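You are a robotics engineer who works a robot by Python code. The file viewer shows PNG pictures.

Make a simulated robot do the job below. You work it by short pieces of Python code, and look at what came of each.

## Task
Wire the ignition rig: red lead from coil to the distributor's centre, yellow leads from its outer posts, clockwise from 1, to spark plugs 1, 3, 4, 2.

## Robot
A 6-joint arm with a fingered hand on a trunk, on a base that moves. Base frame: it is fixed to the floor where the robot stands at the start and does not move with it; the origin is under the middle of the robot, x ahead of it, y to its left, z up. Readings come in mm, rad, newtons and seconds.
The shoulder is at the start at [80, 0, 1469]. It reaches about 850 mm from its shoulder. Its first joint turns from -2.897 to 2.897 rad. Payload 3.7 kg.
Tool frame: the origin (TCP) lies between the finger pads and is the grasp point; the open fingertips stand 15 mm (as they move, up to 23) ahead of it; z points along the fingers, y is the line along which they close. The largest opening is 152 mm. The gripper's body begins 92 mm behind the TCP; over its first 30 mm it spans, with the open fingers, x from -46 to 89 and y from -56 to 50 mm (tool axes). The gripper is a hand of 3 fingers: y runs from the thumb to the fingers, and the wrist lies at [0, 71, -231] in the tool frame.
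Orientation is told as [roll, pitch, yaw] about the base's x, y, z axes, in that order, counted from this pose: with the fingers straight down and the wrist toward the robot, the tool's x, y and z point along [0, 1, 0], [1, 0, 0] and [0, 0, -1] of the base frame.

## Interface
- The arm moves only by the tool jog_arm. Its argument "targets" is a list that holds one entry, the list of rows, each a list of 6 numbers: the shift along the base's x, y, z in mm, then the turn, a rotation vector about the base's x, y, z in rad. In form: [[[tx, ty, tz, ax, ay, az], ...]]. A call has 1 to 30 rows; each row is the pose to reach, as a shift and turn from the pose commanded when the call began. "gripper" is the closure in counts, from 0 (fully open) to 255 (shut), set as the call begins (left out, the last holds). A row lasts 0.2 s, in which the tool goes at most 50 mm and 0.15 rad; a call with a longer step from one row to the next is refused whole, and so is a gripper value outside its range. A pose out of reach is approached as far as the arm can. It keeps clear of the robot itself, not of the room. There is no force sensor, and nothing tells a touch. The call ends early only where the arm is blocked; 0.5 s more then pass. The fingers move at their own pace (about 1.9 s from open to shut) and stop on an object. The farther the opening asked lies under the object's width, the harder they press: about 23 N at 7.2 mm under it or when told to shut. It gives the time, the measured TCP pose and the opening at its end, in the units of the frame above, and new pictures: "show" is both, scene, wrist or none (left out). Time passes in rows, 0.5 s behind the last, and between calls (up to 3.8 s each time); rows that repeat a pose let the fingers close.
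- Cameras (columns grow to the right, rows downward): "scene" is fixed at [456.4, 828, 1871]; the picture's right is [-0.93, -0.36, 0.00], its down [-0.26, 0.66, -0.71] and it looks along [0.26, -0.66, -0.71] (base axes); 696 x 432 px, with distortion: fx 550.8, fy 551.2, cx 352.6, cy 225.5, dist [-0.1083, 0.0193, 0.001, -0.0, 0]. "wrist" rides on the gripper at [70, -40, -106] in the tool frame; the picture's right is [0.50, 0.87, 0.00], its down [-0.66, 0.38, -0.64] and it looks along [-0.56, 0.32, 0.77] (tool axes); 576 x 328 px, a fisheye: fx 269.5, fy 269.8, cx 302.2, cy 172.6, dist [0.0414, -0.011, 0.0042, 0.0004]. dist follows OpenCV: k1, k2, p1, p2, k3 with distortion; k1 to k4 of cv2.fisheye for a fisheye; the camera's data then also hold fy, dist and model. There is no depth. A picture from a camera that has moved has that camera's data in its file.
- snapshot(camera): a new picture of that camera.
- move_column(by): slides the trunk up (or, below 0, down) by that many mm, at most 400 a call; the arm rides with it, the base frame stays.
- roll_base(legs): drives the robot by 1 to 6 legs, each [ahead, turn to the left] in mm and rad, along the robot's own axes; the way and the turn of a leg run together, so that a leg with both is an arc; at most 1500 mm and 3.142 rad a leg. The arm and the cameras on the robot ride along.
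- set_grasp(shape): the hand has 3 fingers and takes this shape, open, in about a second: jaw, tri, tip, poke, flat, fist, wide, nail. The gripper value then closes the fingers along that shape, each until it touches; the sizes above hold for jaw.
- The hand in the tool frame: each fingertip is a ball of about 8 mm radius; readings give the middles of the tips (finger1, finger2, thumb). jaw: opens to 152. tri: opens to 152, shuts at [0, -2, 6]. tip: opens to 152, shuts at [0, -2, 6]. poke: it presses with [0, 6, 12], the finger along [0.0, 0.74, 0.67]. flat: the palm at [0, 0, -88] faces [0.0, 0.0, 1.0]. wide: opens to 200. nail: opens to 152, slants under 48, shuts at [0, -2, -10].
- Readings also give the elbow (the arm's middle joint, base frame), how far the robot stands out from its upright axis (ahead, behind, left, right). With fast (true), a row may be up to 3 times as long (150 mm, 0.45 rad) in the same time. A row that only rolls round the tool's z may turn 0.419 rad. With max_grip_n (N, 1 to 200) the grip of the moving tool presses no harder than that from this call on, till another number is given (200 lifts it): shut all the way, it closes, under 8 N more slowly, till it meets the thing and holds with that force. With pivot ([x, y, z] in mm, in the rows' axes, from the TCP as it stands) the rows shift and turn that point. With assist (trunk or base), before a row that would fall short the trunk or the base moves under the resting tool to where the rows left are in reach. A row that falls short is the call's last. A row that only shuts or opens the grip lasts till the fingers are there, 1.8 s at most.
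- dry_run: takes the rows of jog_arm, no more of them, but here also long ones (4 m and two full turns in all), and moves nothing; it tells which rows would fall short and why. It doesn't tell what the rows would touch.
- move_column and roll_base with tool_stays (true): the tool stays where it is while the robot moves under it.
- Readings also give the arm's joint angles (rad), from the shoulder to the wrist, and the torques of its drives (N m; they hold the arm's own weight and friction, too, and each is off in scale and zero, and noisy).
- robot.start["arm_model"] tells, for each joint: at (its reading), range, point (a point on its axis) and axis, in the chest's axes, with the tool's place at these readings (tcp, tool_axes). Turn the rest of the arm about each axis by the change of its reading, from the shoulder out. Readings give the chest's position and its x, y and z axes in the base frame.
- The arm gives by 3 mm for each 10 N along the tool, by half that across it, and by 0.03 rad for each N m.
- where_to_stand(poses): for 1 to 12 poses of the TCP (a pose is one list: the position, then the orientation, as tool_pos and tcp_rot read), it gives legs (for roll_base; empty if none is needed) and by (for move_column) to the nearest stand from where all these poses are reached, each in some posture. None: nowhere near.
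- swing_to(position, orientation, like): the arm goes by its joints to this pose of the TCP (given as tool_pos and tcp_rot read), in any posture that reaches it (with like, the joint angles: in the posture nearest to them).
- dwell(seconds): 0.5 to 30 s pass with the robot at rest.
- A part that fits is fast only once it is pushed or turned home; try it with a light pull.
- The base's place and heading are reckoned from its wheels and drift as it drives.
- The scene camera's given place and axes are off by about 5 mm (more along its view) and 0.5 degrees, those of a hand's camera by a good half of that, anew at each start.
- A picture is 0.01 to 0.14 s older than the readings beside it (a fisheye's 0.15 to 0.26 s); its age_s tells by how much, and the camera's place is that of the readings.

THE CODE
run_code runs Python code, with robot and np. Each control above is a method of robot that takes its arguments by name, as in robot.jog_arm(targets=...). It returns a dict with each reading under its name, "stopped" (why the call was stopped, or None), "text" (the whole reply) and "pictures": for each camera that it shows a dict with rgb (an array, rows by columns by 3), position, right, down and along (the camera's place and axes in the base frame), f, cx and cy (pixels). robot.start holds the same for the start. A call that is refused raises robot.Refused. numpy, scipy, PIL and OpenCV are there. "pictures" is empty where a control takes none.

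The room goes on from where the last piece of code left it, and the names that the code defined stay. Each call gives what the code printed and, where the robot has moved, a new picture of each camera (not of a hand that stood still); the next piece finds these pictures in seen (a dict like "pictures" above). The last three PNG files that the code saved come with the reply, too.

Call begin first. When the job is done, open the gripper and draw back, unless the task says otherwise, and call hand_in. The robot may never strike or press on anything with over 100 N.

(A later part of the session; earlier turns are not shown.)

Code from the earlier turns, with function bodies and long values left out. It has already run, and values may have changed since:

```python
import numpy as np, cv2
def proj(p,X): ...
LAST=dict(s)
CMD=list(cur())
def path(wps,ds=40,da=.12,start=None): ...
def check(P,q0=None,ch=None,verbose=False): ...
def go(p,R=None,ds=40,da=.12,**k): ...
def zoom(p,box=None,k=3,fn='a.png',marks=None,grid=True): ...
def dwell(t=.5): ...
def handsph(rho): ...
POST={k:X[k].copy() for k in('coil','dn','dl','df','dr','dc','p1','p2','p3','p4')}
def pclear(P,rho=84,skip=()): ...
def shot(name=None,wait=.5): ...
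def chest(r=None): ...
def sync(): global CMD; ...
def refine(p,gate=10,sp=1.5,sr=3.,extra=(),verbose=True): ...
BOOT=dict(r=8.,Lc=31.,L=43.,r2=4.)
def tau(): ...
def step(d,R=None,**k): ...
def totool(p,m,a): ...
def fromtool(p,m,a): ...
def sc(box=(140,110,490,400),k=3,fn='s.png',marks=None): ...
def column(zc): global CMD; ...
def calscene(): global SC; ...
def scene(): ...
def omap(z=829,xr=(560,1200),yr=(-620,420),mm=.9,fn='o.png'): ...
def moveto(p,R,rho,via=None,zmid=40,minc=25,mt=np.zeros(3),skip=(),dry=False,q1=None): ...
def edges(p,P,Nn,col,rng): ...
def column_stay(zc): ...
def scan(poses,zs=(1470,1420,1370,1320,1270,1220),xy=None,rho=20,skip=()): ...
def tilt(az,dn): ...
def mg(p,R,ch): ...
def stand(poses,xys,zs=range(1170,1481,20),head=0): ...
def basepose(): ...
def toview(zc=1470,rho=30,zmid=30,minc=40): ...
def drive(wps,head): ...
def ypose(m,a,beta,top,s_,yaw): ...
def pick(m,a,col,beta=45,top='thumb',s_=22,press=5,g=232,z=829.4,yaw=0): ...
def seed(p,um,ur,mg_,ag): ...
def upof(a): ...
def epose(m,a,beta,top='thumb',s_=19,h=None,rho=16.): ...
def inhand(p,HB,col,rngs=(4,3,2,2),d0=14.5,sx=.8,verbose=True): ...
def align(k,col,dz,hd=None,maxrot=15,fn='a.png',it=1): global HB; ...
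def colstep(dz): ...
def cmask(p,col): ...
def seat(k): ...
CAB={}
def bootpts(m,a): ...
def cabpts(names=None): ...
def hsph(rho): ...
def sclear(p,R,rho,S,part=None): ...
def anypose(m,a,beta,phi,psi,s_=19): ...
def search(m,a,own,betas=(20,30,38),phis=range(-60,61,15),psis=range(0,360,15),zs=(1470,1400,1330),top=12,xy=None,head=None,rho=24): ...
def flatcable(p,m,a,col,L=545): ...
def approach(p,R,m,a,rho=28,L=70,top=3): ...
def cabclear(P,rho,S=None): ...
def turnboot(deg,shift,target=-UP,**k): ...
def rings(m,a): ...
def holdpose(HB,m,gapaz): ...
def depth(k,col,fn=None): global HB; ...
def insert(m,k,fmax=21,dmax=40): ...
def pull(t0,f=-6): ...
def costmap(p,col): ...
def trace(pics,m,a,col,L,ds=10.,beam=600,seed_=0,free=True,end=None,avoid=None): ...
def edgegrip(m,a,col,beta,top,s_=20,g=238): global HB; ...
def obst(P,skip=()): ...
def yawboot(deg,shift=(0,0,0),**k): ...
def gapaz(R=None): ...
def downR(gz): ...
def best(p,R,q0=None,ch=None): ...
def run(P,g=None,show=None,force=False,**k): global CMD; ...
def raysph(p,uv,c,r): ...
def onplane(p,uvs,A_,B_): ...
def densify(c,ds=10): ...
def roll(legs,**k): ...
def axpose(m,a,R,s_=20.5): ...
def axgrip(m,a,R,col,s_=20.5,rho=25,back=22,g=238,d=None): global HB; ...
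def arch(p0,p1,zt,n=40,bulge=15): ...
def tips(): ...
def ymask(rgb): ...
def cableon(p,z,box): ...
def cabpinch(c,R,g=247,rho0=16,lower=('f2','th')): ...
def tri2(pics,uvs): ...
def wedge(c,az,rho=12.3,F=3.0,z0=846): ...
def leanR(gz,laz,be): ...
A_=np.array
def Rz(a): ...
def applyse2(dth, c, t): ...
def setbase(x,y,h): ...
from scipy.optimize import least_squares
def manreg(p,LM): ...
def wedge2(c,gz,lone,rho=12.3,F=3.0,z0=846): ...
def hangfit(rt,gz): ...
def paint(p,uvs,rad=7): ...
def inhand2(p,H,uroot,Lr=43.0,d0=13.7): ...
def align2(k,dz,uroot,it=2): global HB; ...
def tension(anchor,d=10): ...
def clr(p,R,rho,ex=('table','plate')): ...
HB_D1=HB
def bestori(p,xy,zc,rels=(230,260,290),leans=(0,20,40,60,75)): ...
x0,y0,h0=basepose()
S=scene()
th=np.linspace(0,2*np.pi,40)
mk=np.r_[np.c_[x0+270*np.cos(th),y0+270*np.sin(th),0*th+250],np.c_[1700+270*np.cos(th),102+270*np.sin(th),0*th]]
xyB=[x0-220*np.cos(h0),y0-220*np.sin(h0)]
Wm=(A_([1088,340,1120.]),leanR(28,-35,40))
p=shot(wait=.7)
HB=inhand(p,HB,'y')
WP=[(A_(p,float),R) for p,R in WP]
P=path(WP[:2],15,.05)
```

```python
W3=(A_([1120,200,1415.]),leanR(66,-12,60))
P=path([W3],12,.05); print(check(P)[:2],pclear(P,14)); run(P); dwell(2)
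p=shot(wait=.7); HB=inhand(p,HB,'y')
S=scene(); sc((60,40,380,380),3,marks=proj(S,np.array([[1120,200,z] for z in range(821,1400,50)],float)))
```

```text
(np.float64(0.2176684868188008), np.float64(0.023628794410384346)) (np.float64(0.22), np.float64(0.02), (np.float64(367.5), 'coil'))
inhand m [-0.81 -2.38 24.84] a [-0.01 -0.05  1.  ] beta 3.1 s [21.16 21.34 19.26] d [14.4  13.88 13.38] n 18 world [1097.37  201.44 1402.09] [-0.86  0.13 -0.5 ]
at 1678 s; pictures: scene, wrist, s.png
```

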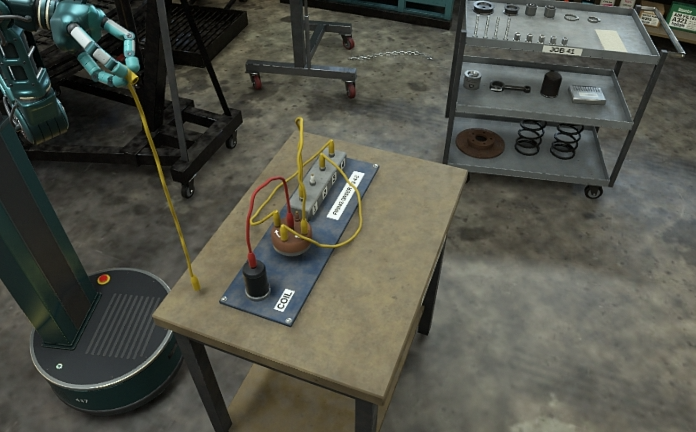

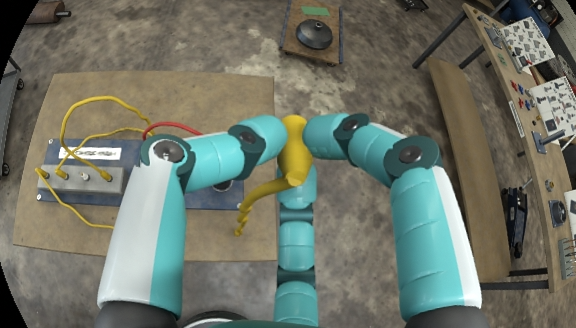

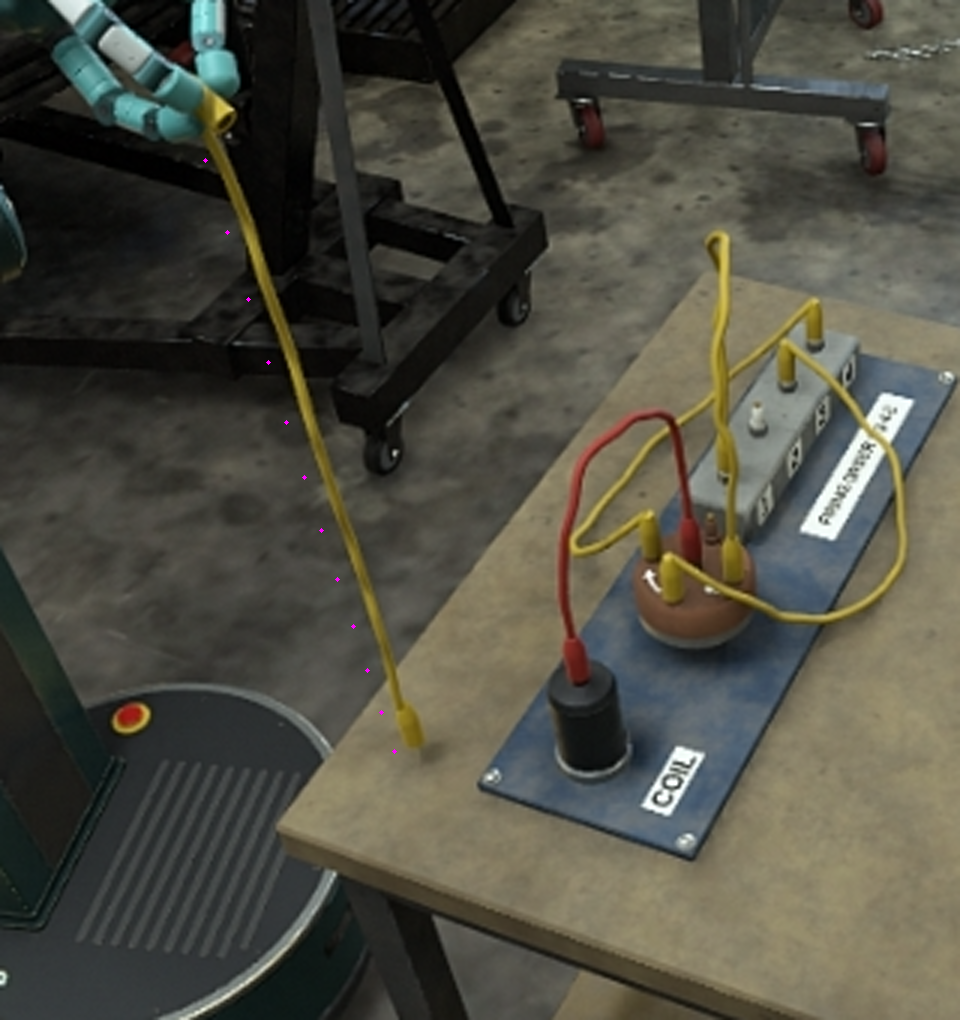

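```python
c0=chest(); sh=c0[0]+c0[1]@A_([80,0,0.])
def hi(p,rel=255,be=60):
    az=np.degrees(np.arctan2(p[1]-sh[1],p[0]-sh[0])); return A_(p,float),leanR(az+rel,az+180,be)
WP=[hi([1135,150,1420]),hi([1138,50,1420]),hi([1138,-50,1425]),hi([1138,-150,1430]),hi([1135,-300,1430]),hi([1115,-430,1430],250,55)]
scan(WP,zs=(1480,),rho=14)
P=path(WP,12,.04); print(len(P),check(P)[:2],pclear(P,14))
```

```text
1480 ['0.20/2.4/428', '0.18/2.4/421', '0.21/2.3/424', '0.28/2.2/433', '0.46/1.8/461', '0.71/1.2/494']
56 (np.float64(0.17803590032729533), np.float64(0.06963344356827683)) (np.float64(0.18), np.float64(0.07), (np.float64(419.0), 'table'))
at 1678 s; pictures: none, as the robot has not moved
```

```python
run(P[:28]); dwell(1); sc((100,0,420,330),3,fn='s0.png')
run(P[28:]); dwell(3); p=shot(wait=.7); HB=inhand(p,HB,'y')
S=scene(); sc((200,0,420,230),4,marks=proj(S,np.array([[1115,-430,z] for z in range(821,1400,50)],float)))
```

```text
inhand m [-0.82 -2.61 24.84] a [-0.   -0.06  1.  ] beta 3.5 s [21.19 21.44 19.17] d [14.5  13.86 13.3 ] n 17 world [1102.18 -446.8  1416.42] [-0.55 -0.62 -0.56]
at 1700 s; pictures: scene, wrist, s0.png, s.png
```

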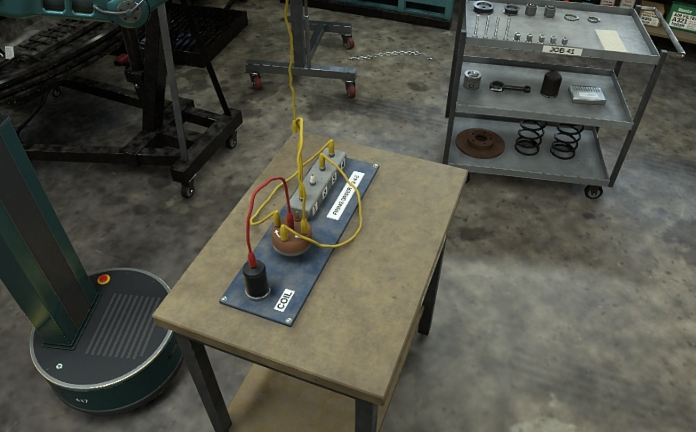

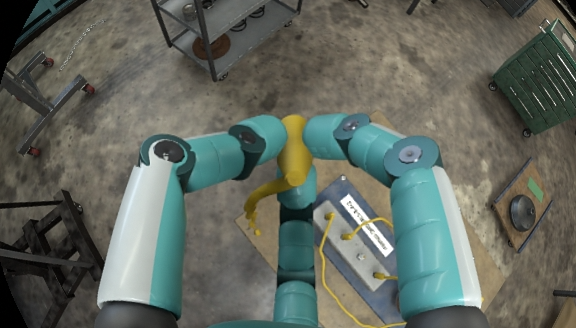

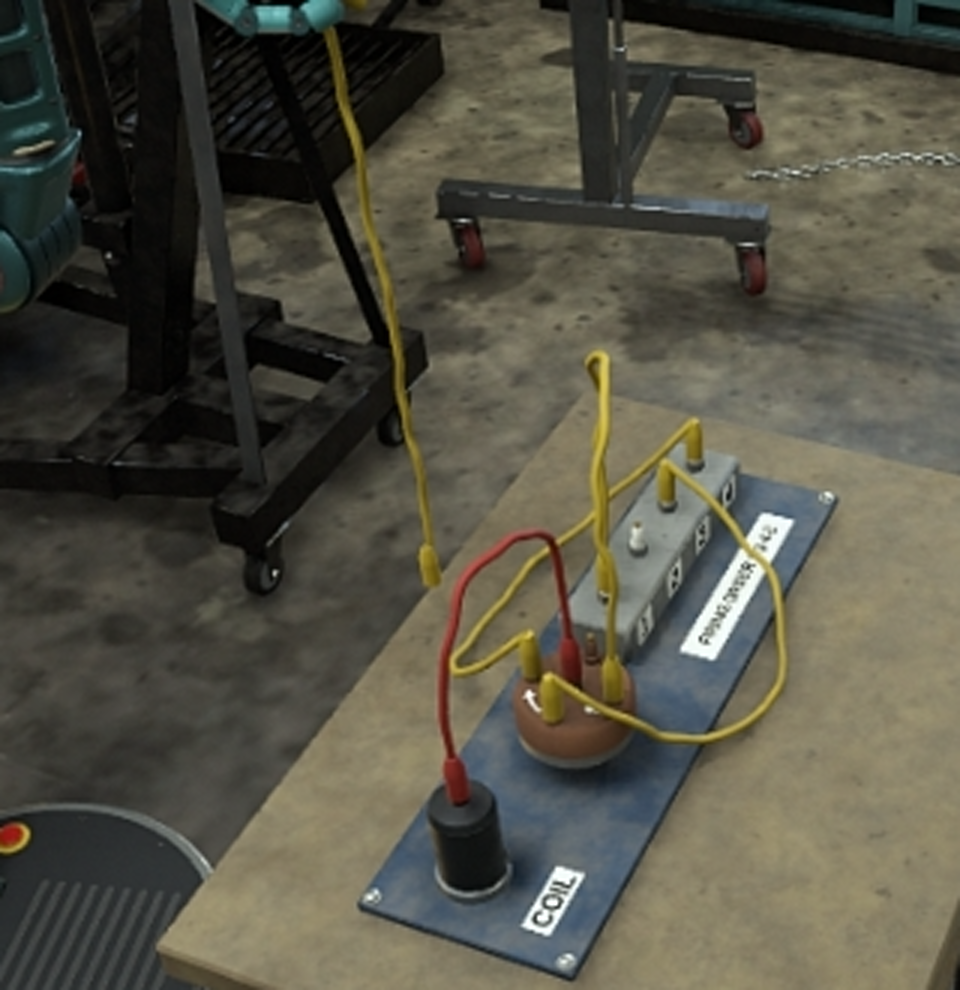

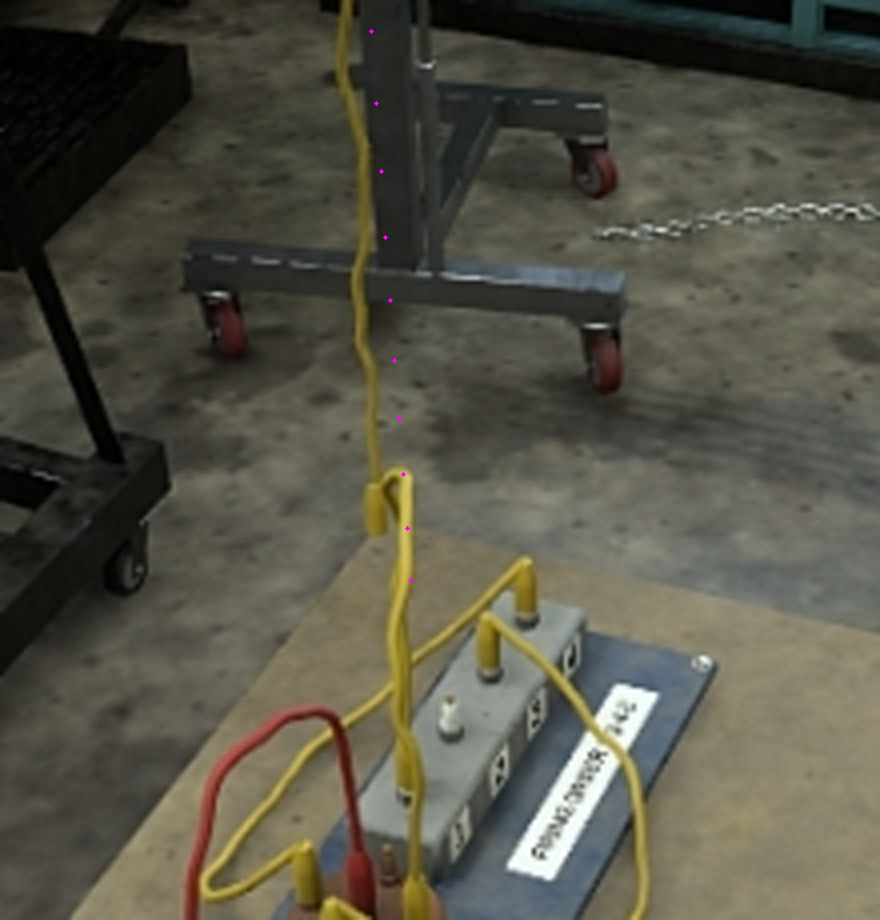

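```python
W4=(A_([1058,-515,1410.]),leanR(115,48,50)); W5=(A_([1058,-518,1350.]),leanR(110,50,45))
scan([W4,W5],zs=(1480,),rho=14); scan([W4,W5],zs=(1480,),xy=[x0,y0],rho=14)
P=path([W4,W5],10,.04); print(len(P),check(P)[:2],pclear(P,14)); run(P); dwell(3)
p=shot(wait=.7); HB=inhand(p,HB,'y')
S=scene(); sc((260,40,400,200),6,marks=proj(S,np.array([[1070,-499,821],[1070,-540,821],[1070,-540,778]],float)))
```

```text
1480 ['   --   ', '   --   ']
1480 ['0.51/1.7/402', '0.60/1.7/383']
18 (-9, 9) unreachable
Traceback (most recent call last):
  File "code287", line 3, in <module>
    P=path([W4,W5],10,.04); print(len(P),check(P)[:2],pclear(P,14)); run(P); dwell(3)
                                                                     ~~~^^^
  File "code105", line 7, in run
    if (mm<0.0 or jump>0.5) and not force: raise Exception(f'path bad margin {mm} jump {jump}')
                                           ^^^^^^^^^^^^^^^^^^^^^^^^^^^^^^^^^^^^^^^^^^^^^^^^^^^^
Exception: path bad margin -9 jump 9
at 1700 s; pictures: none, as the robot has not moved
```

```python
xb,yb,hb=basepose()
for d in (0,60,120,170,220):
    xy=[xb+d*np.cos(hb),yb+d*np.sin(hb)]; print(d); scan([tuple(CMD),W4,W5],zs=(1480,),xy=xy,rho=14)
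```

```text
0
1480 ['0.70/1.2/494', '   --   ', '   --   ']
60
1480 ['0.57/1.6/474', '0.71/0.7/478', '0.59/0.6/428']
120
1480 ['0.45/1.8/434', '0.72/1.2/477', '0.81/1.2/428']
170
1480 ['0.34/2.0/405', '0.61/1.5/436', '0.70/1.5/419']
220
1480 ['0.24/2.2/383', '0.51/1.7/404', '0.61/1.7/385']
at 1700 s; pictures: none, as the robot has not moved
```

```python
roll([[220,0]],tool_stays=True); print(CMD[0], LAST['joint angles'])
P=path([W4,W5],10,.04); print(len(P),check(P)[:2],pclear(P,14)); run(P); dwell(3)
p=shot(wait=.7); HB=inhand(p,HB,'y')
S=scene(); sc((260,40,400,200),6,marks=proj(S,np.array([[1070,-499,821],[1070,-540,821],[1070,-540,778]],float)))
```

```text
base [1494.01   44.86   -2.87]
[1110.35 -429.7  1430.34] [-0.637, 0.88, 0.0, 2.201, 0.539, -1.782, 2.183]
18 (np.float64(0.2498720769501921), np.float64(0.04899651202768052)) (np.float64(0.25), np.float64(0.05), (np.float64(381.3), 'p1'))
inhand m [-0.81 -1.48 25.54] a [ 0.02 -0.02  1.  ] beta 1.7 s [21.28 22.02 21.16] d [14.7  13.31 12.24] n 19 world [1048.59 -533.6  1331.68] [-0.47 -0.56 -0.69]
at 1718 s; pictures: scene, wrist, s.png
```

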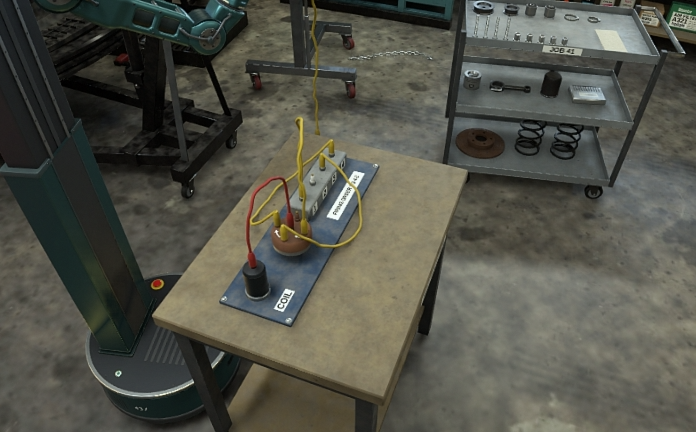

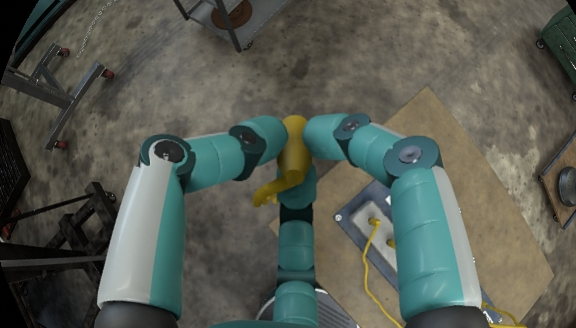

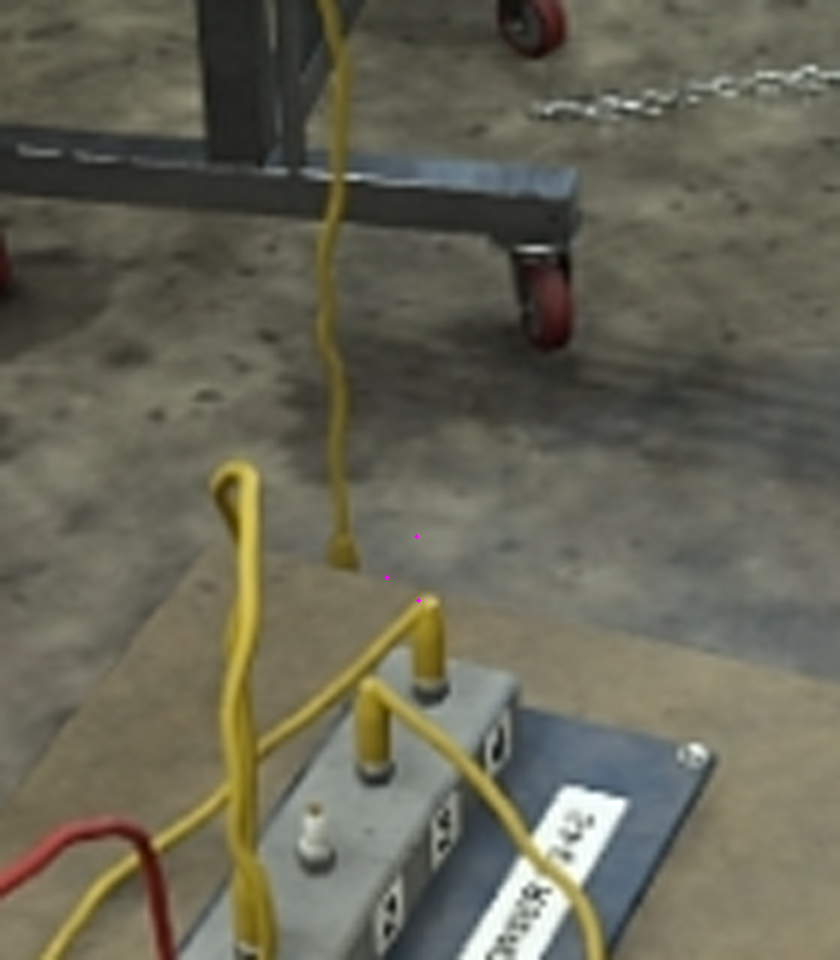

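```python
WP=[([1030,-515,1335],leanR(110,50,45)),([1040,-440,1305],leanR(112,46,42)),([1060,-335,1268],leanR(112,42,42)),([1078,-190,1183],leanR(105,30,40)),([1080,-105,1090],leanR(98,18,25)),([1068,-58,1005],leanR(92,10,8))]
WP=[(A_(p,float),R) for p,R in WP]
scan(WP,zs=(1480,),rho=14)
P=path(WP,12,.04); print(len(P),check(P)[:2],pclear(P,14))
CAB['A']=np.array(CAB['A'])[52:]
print(cabclear(P,14,cabpts(['red','A'])))
```

```text
1480 ['0.66/1.6/377', '0.45/1.9/347', '0.30/2.2/316', '0.10/2.5/253', '0.20/2.3/173', '0.18/1.9/82']
55 (np.float64(0.09299470801004572), np.float64(0.04731206265175514)) (np.float64(0.09), np.float64(0.05), (np.float64(81.9), 'df'))
[252. 248. 244. 241. 238. 235. 232. 229. 226. 223. 221. 219. 217. 215. 213. 211. 210. 209. 208. 208. 209. 211. 203. 195. 187. 179. 171. 164. 156. 147. 139.
 131. 123. 116. 110. 102.  95.  89.  84.  79.  77.  75.  75.  76.  78.  80.  81.  82.  73.  63.  53.  44.  37.  32.  30.]
at 1718 s; pictures: none, as the robot has not moved
```

```python
run(P[:3]); dwell(1.5); run(P[3:30]); dwell(1); sc((200,0,420,260),4,fn='s0.png')
run(P[30:]); dwell(1.5); sync(); p=shot(wait=.7); HB=inhand(p,HB,'y')
sc((200,60,420,280),5)
```

```text
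inhand m [ 0.81 -2.73 22.66] a [ 0.06 -0.03  1.  ] beta 3.8 s [18.1  19.78 18.23] d [14.56 14.69 11.06] n 20 world [1064.59  -61.57  981.51] [-0.2  -0.06 -0.98]
at 1740 s; pictures: scene, wrist, s0.png, s.png
```

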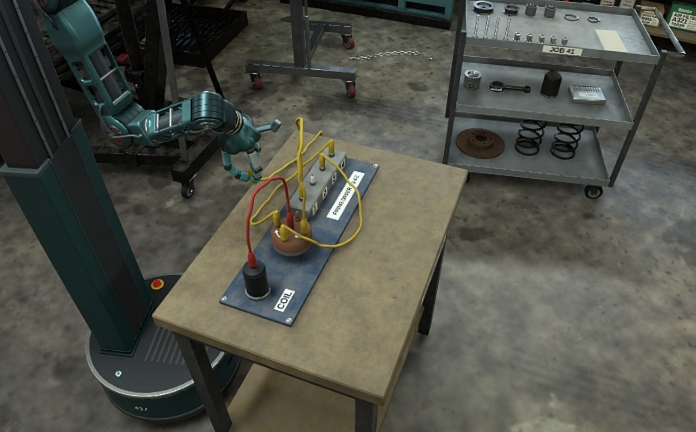

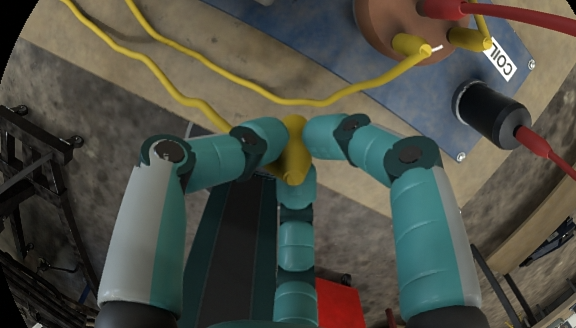

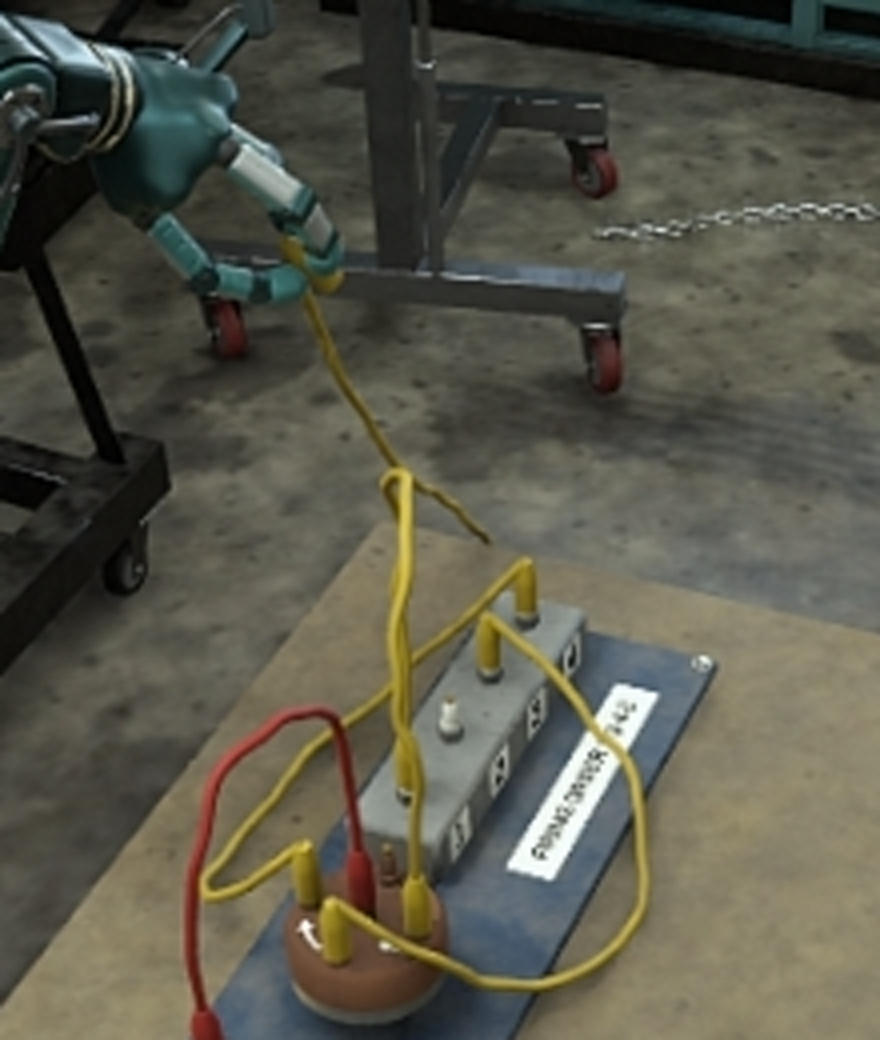

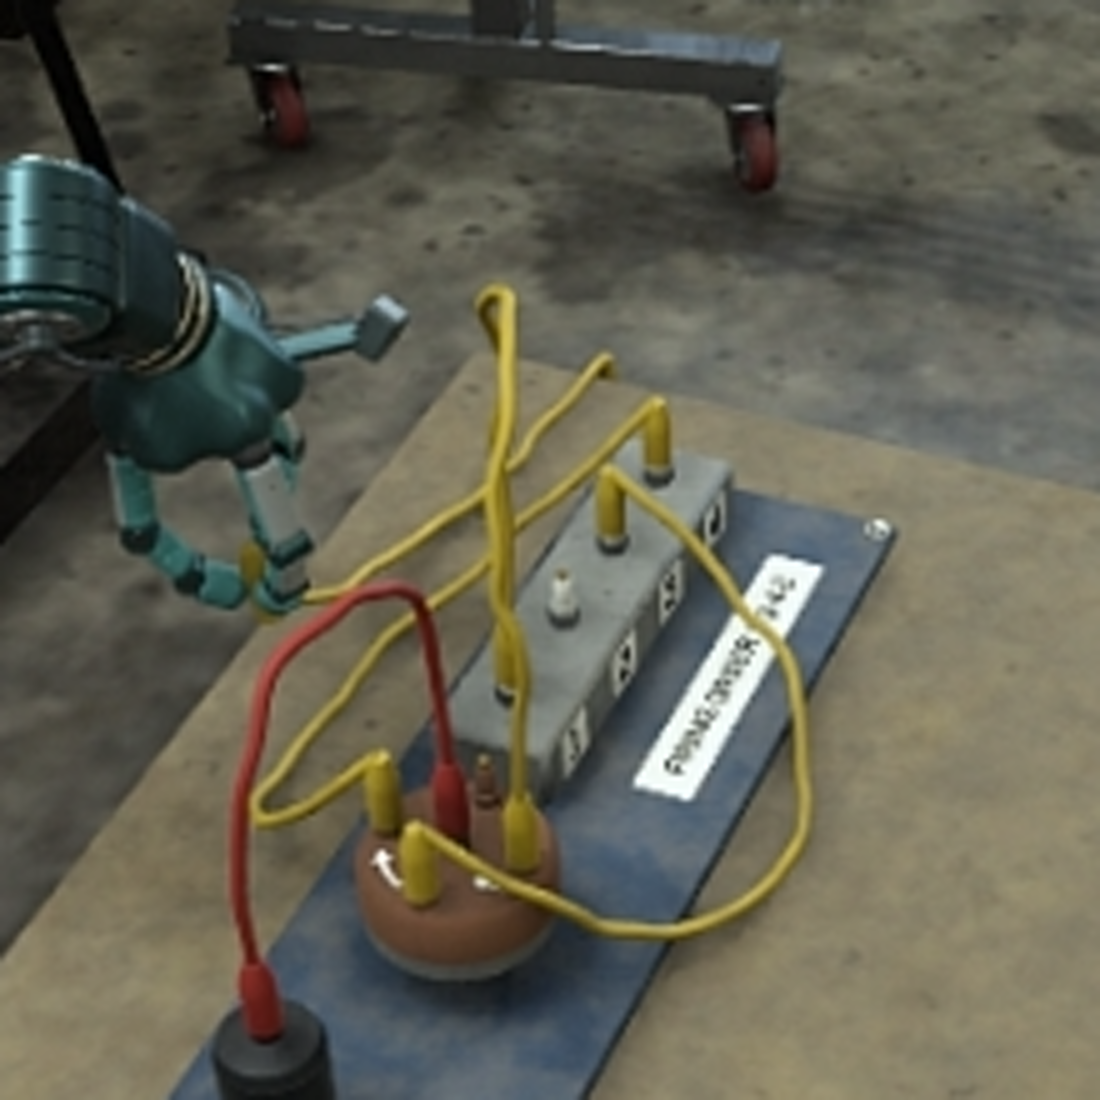

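```python
p=refine(shot(wait=.7)); zoom(p,box=(260,95,340,195),k=7)
HB=HB_D1
for gz in (85,92,100,108,115):
    o=[]
    for dz,rho in ((20,14),(0,14),(-23,14),(-21,20),(-21,24)):
        pp,RR=holdpose(HB,POST['dr']+[0,0,dz],gz); o.append(clr(pp,RR,rho,ex=('table','plate','dr','cap'))[0])
    print(gz,o)
for gz in (92,100,108):
    print(gz); scan([holdpose(HB,[1040,-40,952],gz),holdpose(HB,POST['dr']+[0,0,22],gz),holdpose(HB,POST['dr']+[0,0,-35],gz)],zs=(1480,1440,1400),rho=14)
```

```text
refine n 21 d [-3.22  4.4  -0.13  1.08  0.31 -2.37] res 0.24 tcp shift [-3.17  4.4  -0.11]
85 [('dc', 14.4), ('dn', 9.4), ('dn', -2.7), ('dn', -4.9), ('dn', -6.0)]
92 [('dc', 14.8), ('df', 8.4), ('df', -3.0), ('df', -3.9), ('df', -5.2)]
100 [('dc', 13.0), ('df', 7.2), ('df', -5.7), ('df', -7.5), ('df', -9.5)]
108 [('dc', 11.3), ('dc', 5.9), ('df', -6.1), ('df', -8.2), ('df', -10.1)]
115 [('dc', 9.6), ('dc', 2.6), ('df', -5.1), ('df', -6.0), ('df', -7.7)]
92
1480 ['0.17/1.7/36', '0.33/1.2/16', '0.52/0.9/-7']
1440 ['0.06/1.8/36', '0.21/1.3/16', '0.38/1.1/-7']
1400 ['   --   ', '0.11/1.4/16', '0.26/1.3/-7']
100
1480 ['0.10/1.6/37', '0.26/1.1/14', '0.46/0.8/-11']
1440 ['   --   ', '0.15/1.3/14', '0.32/1.1/-11']
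1400 ['   --   ', '0.05/1.4/14', '0.20/1.2/-11']
108
1480 ['0.03/1.6/38', '0.20/1.1/12', '0.41/0.8/-11']
1440 ['   --   ', '0.09/1.2/12', '0.26/1.0/-11']
1400 ['   --   ', '   --   ', '0.13/1.2/-11']
at 1741 s; pictures: scene, wrist, a.png
```

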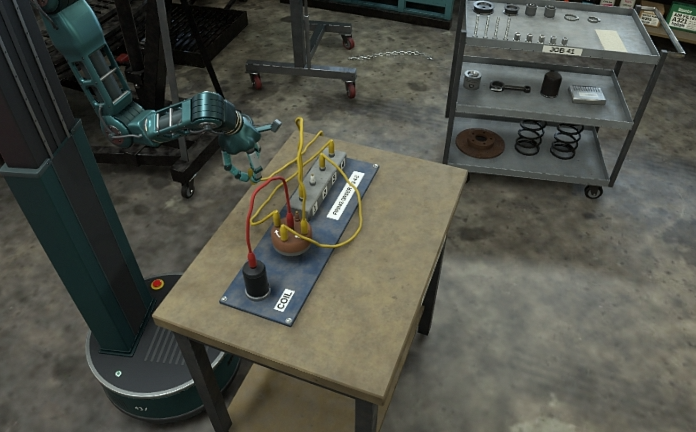

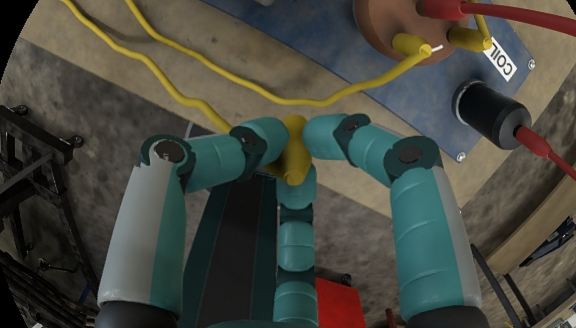

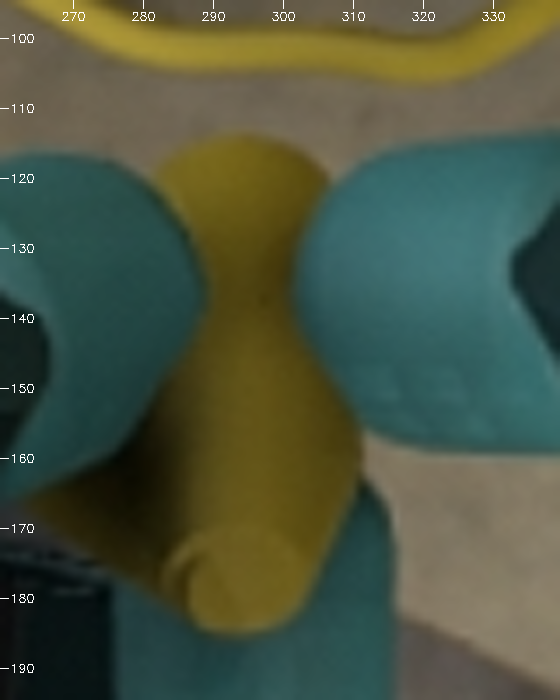

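```python
print(BOOT); print(np.round(handsph(14)[:14],1))
```

```text
{'r': 8.42, 'Lc': 30.0, 'L': 43.0, 'r2': 4.05}
[[ 27.7  16.  -90.   13. ]
 [ 31.5  18.2 -80.2  12.8]
 [ 35.3  20.4 -70.4  12.6]
 [ 39.   22.5 -60.6  12.4]
 [ 42.8  24.7 -50.8  12.2]
 [ 46.6  26.9 -41.   12. ]
 [ 46.6  26.9 -41.   12. ]
 [ 41.9  24.2 -33.5  11.6]
 [ 37.2  21.5 -26.1  11.2]
 [ 32.5  18.7 -18.7  10.9]
 [ 27.8  16.  -11.2  10.5]
 [ 27.8  16.  -11.2  10.5]
 [ 23.9  13.8  -6.9   9.9]
 [ 19.9  11.5  -2.6   9.2]]
at 1741 s; pictures: none, as the robot has not moved
```

```python
def bootpts(k):
    m=seat(k); out=[]
    for s in np.arange(0,43.1,1.0):
        r=8.42 if s<=30 else 8.42-(s-30)/13*4.37
        for t in np.radians(np.arange(0,360,15)): out.append(m+[r*np.cos(t),r*np.sin(t),s])
    return np.array(out)
BP={k:bootpts(k) for k in ('dn','dc','df','p1','p3')}
def legpts(k): return np.array([seat(k)+[0,0,43+s] for s in range(0,90,2)])
def hclear(p,R,rho,ks=('dn','dc','df')):
    H=handsph(rho); C=H[:,:3]@R.T+p; o={}
    for k in ks:
        o[k]=round(float((np.linalg.norm(C[:,None]-BP[k][None],axis=2)-H[:,3,None]).min()),1)
        if k in ('dn','dc','p1'): o[k+'leg']=round(float((np.linalg.norm(C[:,None]-legpts(k)[None],axis=2)-H[:,3,None]-3.2).min()),1)
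    return o
HBv=(A_([-0.8,-2.4,23.0]),A_([0,-0.05,1.])/np.linalg.norm([0,-0.05,1.]))
for gz in (75,80,85,90,95,100):
    for rho,H_ in ((13.7,HBv),(20,HB)):
        print(gz,rho,hclear(*holdpose(H_,seat('dr'),gz),rho))
```

```text
75 13.7 {'dn': -2.7, 'dnleg': -13.4, 'dc': 7.3, 'dcleg': -8.4, 'df': 10.3}
75 20 {'dn': -3.1, 'dnleg': -13.4, 'dc': 7.8, 'dcleg': -5.5, 'df': 9.3}
80 13.7 {'dn': -2.1, 'dnleg': -9.8, 'dc': 9.8, 'dcleg': -8.2, 'df': 7.7}
80 20 {'dn': -2.5, 'dnleg': -9.8, 'dc': 10.3, 'dcleg': -5.6, 'df': 6.6}
85 13.7 {'dn': -0.5, 'dnleg': -5.3, 'dc': 12.0, 'dcleg': -8.1, 'df': 5.1}
85 20 {'dn': -0.8, 'dnleg': -5.3, 'dc': 12.5, 'dcleg': -5.7, 'df': 4.0}
90 13.7 {'dn': 2.0, 'dnleg': -0.9, 'dc': 13.6, 'dcleg': -8.0, 'df': 2.1}
90 20 {'dn': 1.7, 'dnleg': -1.0, 'dc': 14.3, 'dcleg': -5.9, 'df': 1.2}
95 13.7 {'dn': 4.9, 'dnleg': 3.3, 'dc': 11.6, 'dcleg': -8.0, 'df': -0.4}
95 20 {'dn': 4.4, 'dnleg': 3.3, 'dc': 12.4, 'dcleg': -6.1, 'df': -1.4}
100 13.7 {'dn': 7.6, 'dnleg': 7.6, 'dc': 9.3, 'dcleg': -8.0, 'df': -2.0}
100 20 {'dn': 7.0, 'dnleg': 7.7, 'dc': 10.3, 'dcleg': -6.3, 'df': -3.3}
at 1741 s; pictures: none, as the robot has not moved
```

```python
xb,yb,hb=basepose(); print(xb,yb,hb)
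```

```text
1494.0264000099007 45.05630317731408 -2.8734127191758017
at 1741 s; pictures: none, as the robot has not moved
```

```python
setbase(xb-3.0,yb+3.8,hb)
w0=holdpose(HB,[1050,-58,958],90.5); go(*w0,ds=10,da=.05); sync()
p=refine(shot(wait=.7))
w1=holdpose(HB,[950,-58,954],90.5); w2=holdpose(HB,POST['dr']+[0,0,22],90.5)
P=path([w1,w2],8,.05); print(check(P)[:2],pclear(P,14)); print(cabclear(P,14,cabpts(['red']))); print(cabclear(P,14,cabpts(['A'])))
```

```text
(np.float64(1491.0264000099007), np.float64(48.856303177314075), np.float64(-2.8734127191758017))
refine n 25 d [ 0.22  1.3  -0.66  0.7  -0.2  -2.84] res 0.23 tcp shift [ 0.37  1.19 -0.61]
(np.float64(0.18163258482242206), np.float64(0.044967752521942295)) (np.float64(0.18), np.float64(0.04), (np.float64(15.8), 'dc'))
[41. 34. 28. 22. 16. 12. 10.  9. 11. 15. 18. 22. 24. 20. 15. 10.]
[ 16.  18.  21.  25.  29.  28.  22.  16.   9.   3.  -3.  -9. -14. -16. -17. -18.]
at 1744 s; pictures: scene, wrist
```

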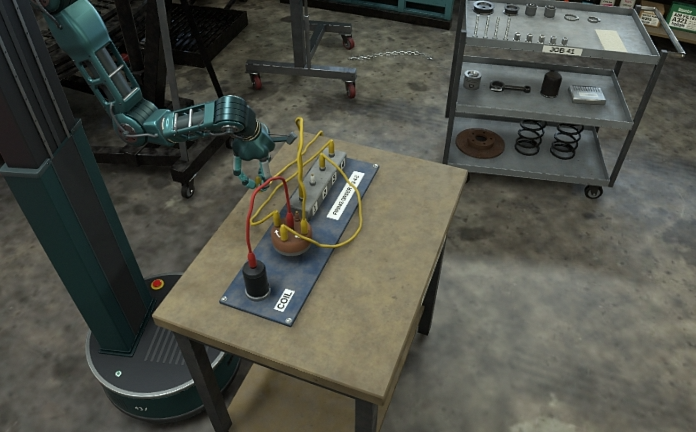

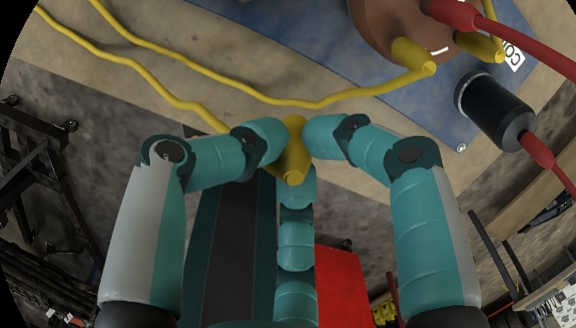

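```python
run(P[:8]); dwell(.5); sc((200,60,400,260),5,fn='s0.png')
run(P[8:]); dwell(1); sc((200,60,400,260),5,fn='s1.png')
p=refine(shot(wait=.7)); zoom(p,box=(260,95,340,195),k=7)
```

```text
refine n 38 d [ 0.99  0.88 -0.88  2.47 -1.49 -2.37] res 0.23 tcp shift [ 1.25  0.99 -0.68]
at 1751 s; pictures: scene, wrist, s0.png, s1.png, a.png
```

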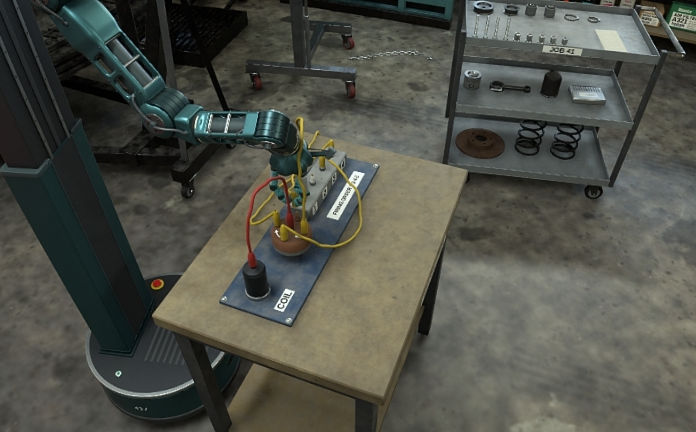

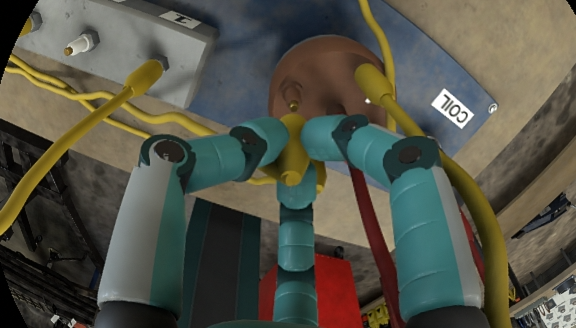

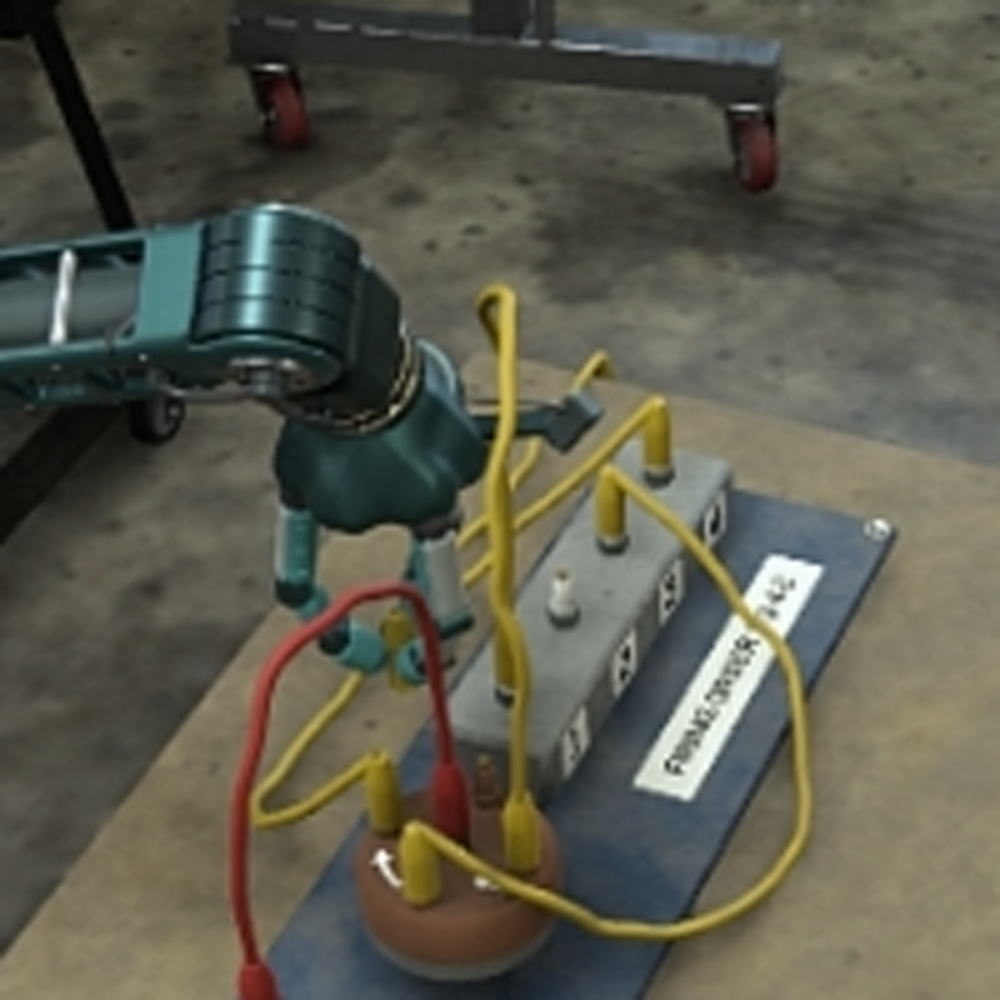

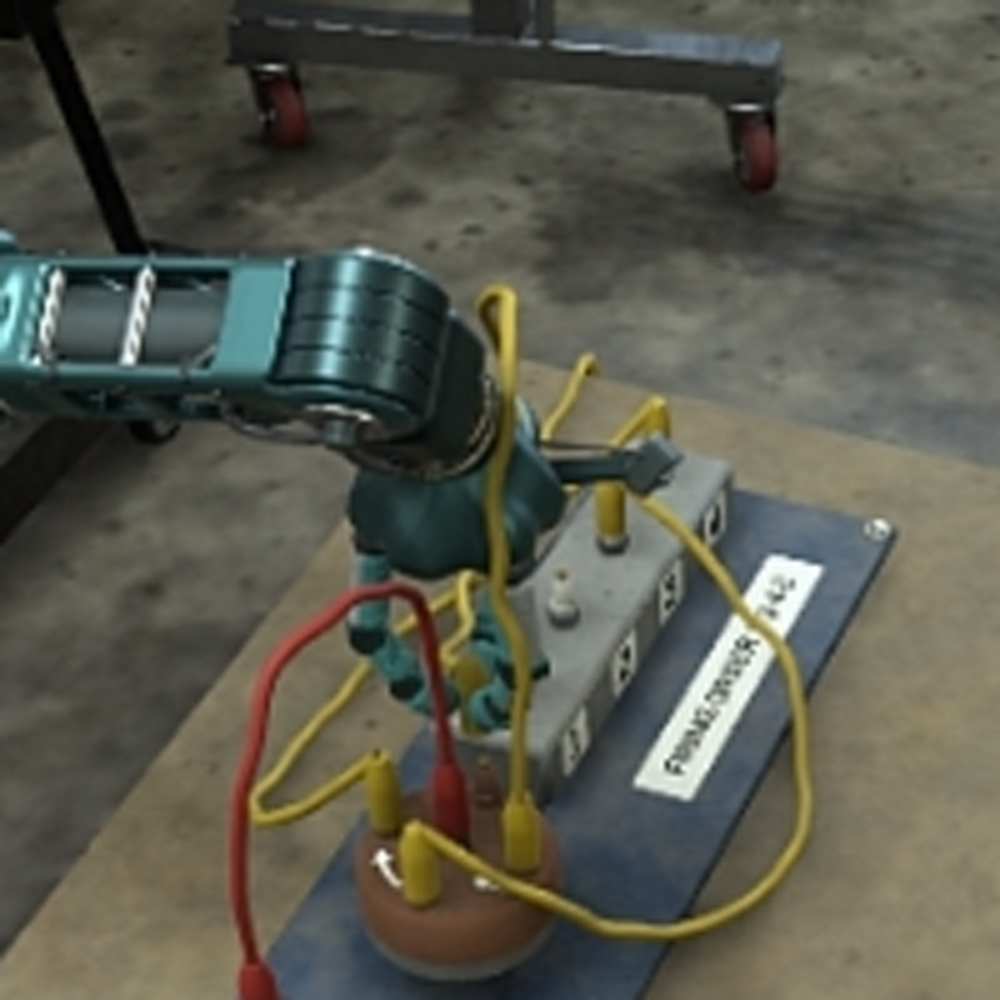

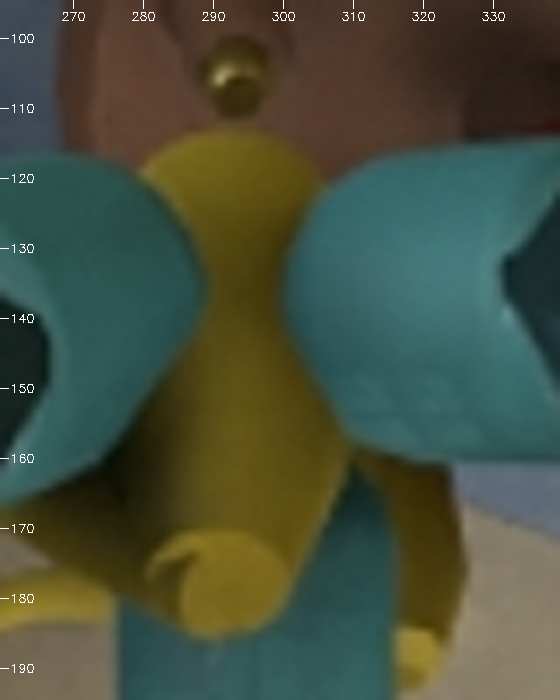

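```python
print(LAST['fingertips'])
H1=inhand(p,HB,'y'); H2=inhand2(p,H1,A_([290.7,177.9]))
T=p['T']
def marksH(p,H):
    m_,a_=fromtool(p,*H); u=np.cross(a_,[1,0,0]); u/=np.linalg.norm(u); v=np.cross(a_,u); t=np.linspace(0,2*np.pi,24)
    circ=lambda c,r: c+r*(np.outer(np.cos(t),u)+np.outer(np.sin(t),v))
    return proj(p,np.r_[circ(m_,8.42),circ(m_-30*a_,8.42),circ(m_-43*a_,4.05)])
zoom(p,box=(260,95,340,195),k=8,marks=marksH(p,H2),fn='a.png')
```

```text
[[10.3, 5.8, 3.4], [-10.7, 7.4, 3.3], [0.0, -13.2, 4.1]]
inhand m [-0.35 -3.15 25.28] a [ 0.07 -0.04  1.  ] beta 4.6 s [21.5  23.07 20.65] d [14.5  13.03 11.11] n 18 world [944.91 -44.25 950.72] [-0.09  0.02 -1.  ]
inhand2 [-1.3  -2.57 27.18] [ 0.03 -0.03  1.  ] res [ 0.5  0.   0.7 -0.   1.1 -1.4 -3.2] world [945.81 -43.55 948.84] [-0.05  0.04 -1.  ]
at 1751 s; pictures: a.png
```

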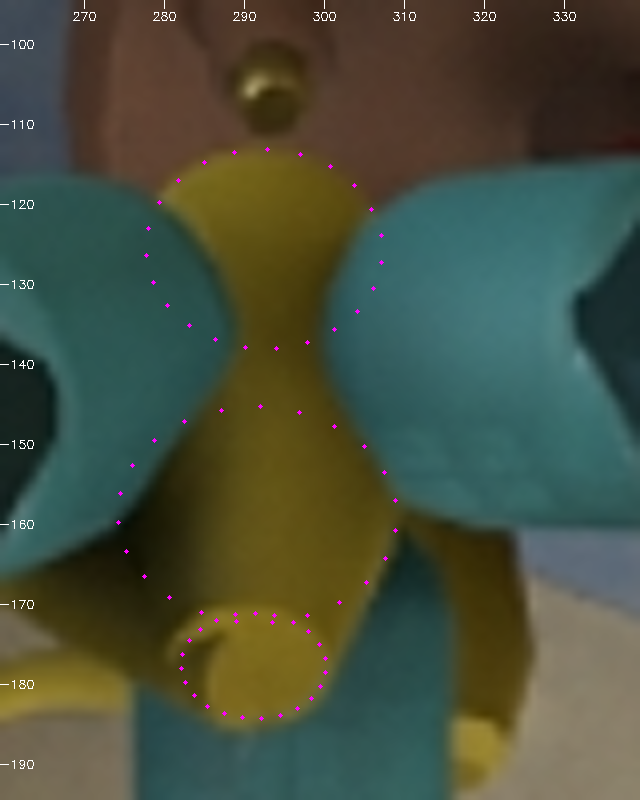

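```python
TT=[]
for i in range(5):
    dwell(0.5); TT.append(LAST['fingertips'])
print(np.array(TT)[:,:,:].reshape(5,9)); tpm=np.mean(TT,0)
def inhand3(p,H,uroot,tp=None,Lr=43.0,sd=0.7,verbose=True):
    T=p['T']; um=np.ravel(proj(p,T[0]+T[1]@H[0])); tp=np.array(p['tips']) if tp is None else tp
    def un(v): a=np.array([v[3],v[4],1.]); return v[:3],a/np.linalg.norm(a)
    def res(v):
        m_,a_=un(v); w=tp-m_; d=np.linalg.norm(w-np.outer(w@a_,a_),axis=1)
        return np.r_[(np.ravel(proj(p,T[0]+T[1]@m_))-um)/0.4,(np.ravel(proj(p,T[0]+T[1]@(m_-Lr*a_)))-uroot)/0.7,(d-d.mean())/sd]
    r_=least_squares(res,np.r_[H[0],H[1][:2]]); m_,a_=un(r_.x); w=tp-m_
    if verbose: print('inhand3',np.round(m_,2),np.round(a_,3),'d',np.linalg.norm(w-np.outer(w@a_,a_),axis=1),'world',np.round(T[0]+T[1]@m_,2),np.round(T[1]@a_,3))
    return m_,a_
p=refine(shot()); H1=inhand(p,HB,'y'); H3=inhand3(p,H1,A_([290.7,177.9]),tpm)
zoom(p,box=(260,95,340,195),k=8,marks=marksH(p,H3),fn='a.png')
```

```text
[[ 10.3   5.8   3.4 -10.7   7.4   3.3   0.  -13.2   4.1]
 [ 10.3   5.8   3.4 -10.7   7.4   3.3   0.  -13.2   4.1]
 [ 10.3   5.8   3.4 -10.7   7.4   3.3   0.  -13.2   4.1]
 [ 10.3   5.8   3.4 -10.7   7.4   3.3   0.  -13.2   4.1]
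 [ 10.3   5.8   3.4 -10.7   7.4   3.3   0.  -13.2   4.1]]
refine n 35 d [ 0.6   0.76 -0.64  1.34 -1.62 -3.04] res 0.24 tcp shift [ 0.91  0.7  -0.48]
inhand m [-0.16 -3.39 24.85] a [ 0.08 -0.05  1.  ] beta 5.3 s [20.99 22.82 20.17] d [14.61 13.09 10.96] n 17 world [944.36 -44.77 951.35] [-0.1   0.02 -0.99]
inhand3 [-1.29 -2.71 27.11] [ 0.03 -0.03  1.  ] d [14.45 12.78 11.42] world [945.43 -43.94 949.12] [-0.05  0.03 -1.  ]
at 1754 s; pictures: scene, wrist, a.png
```

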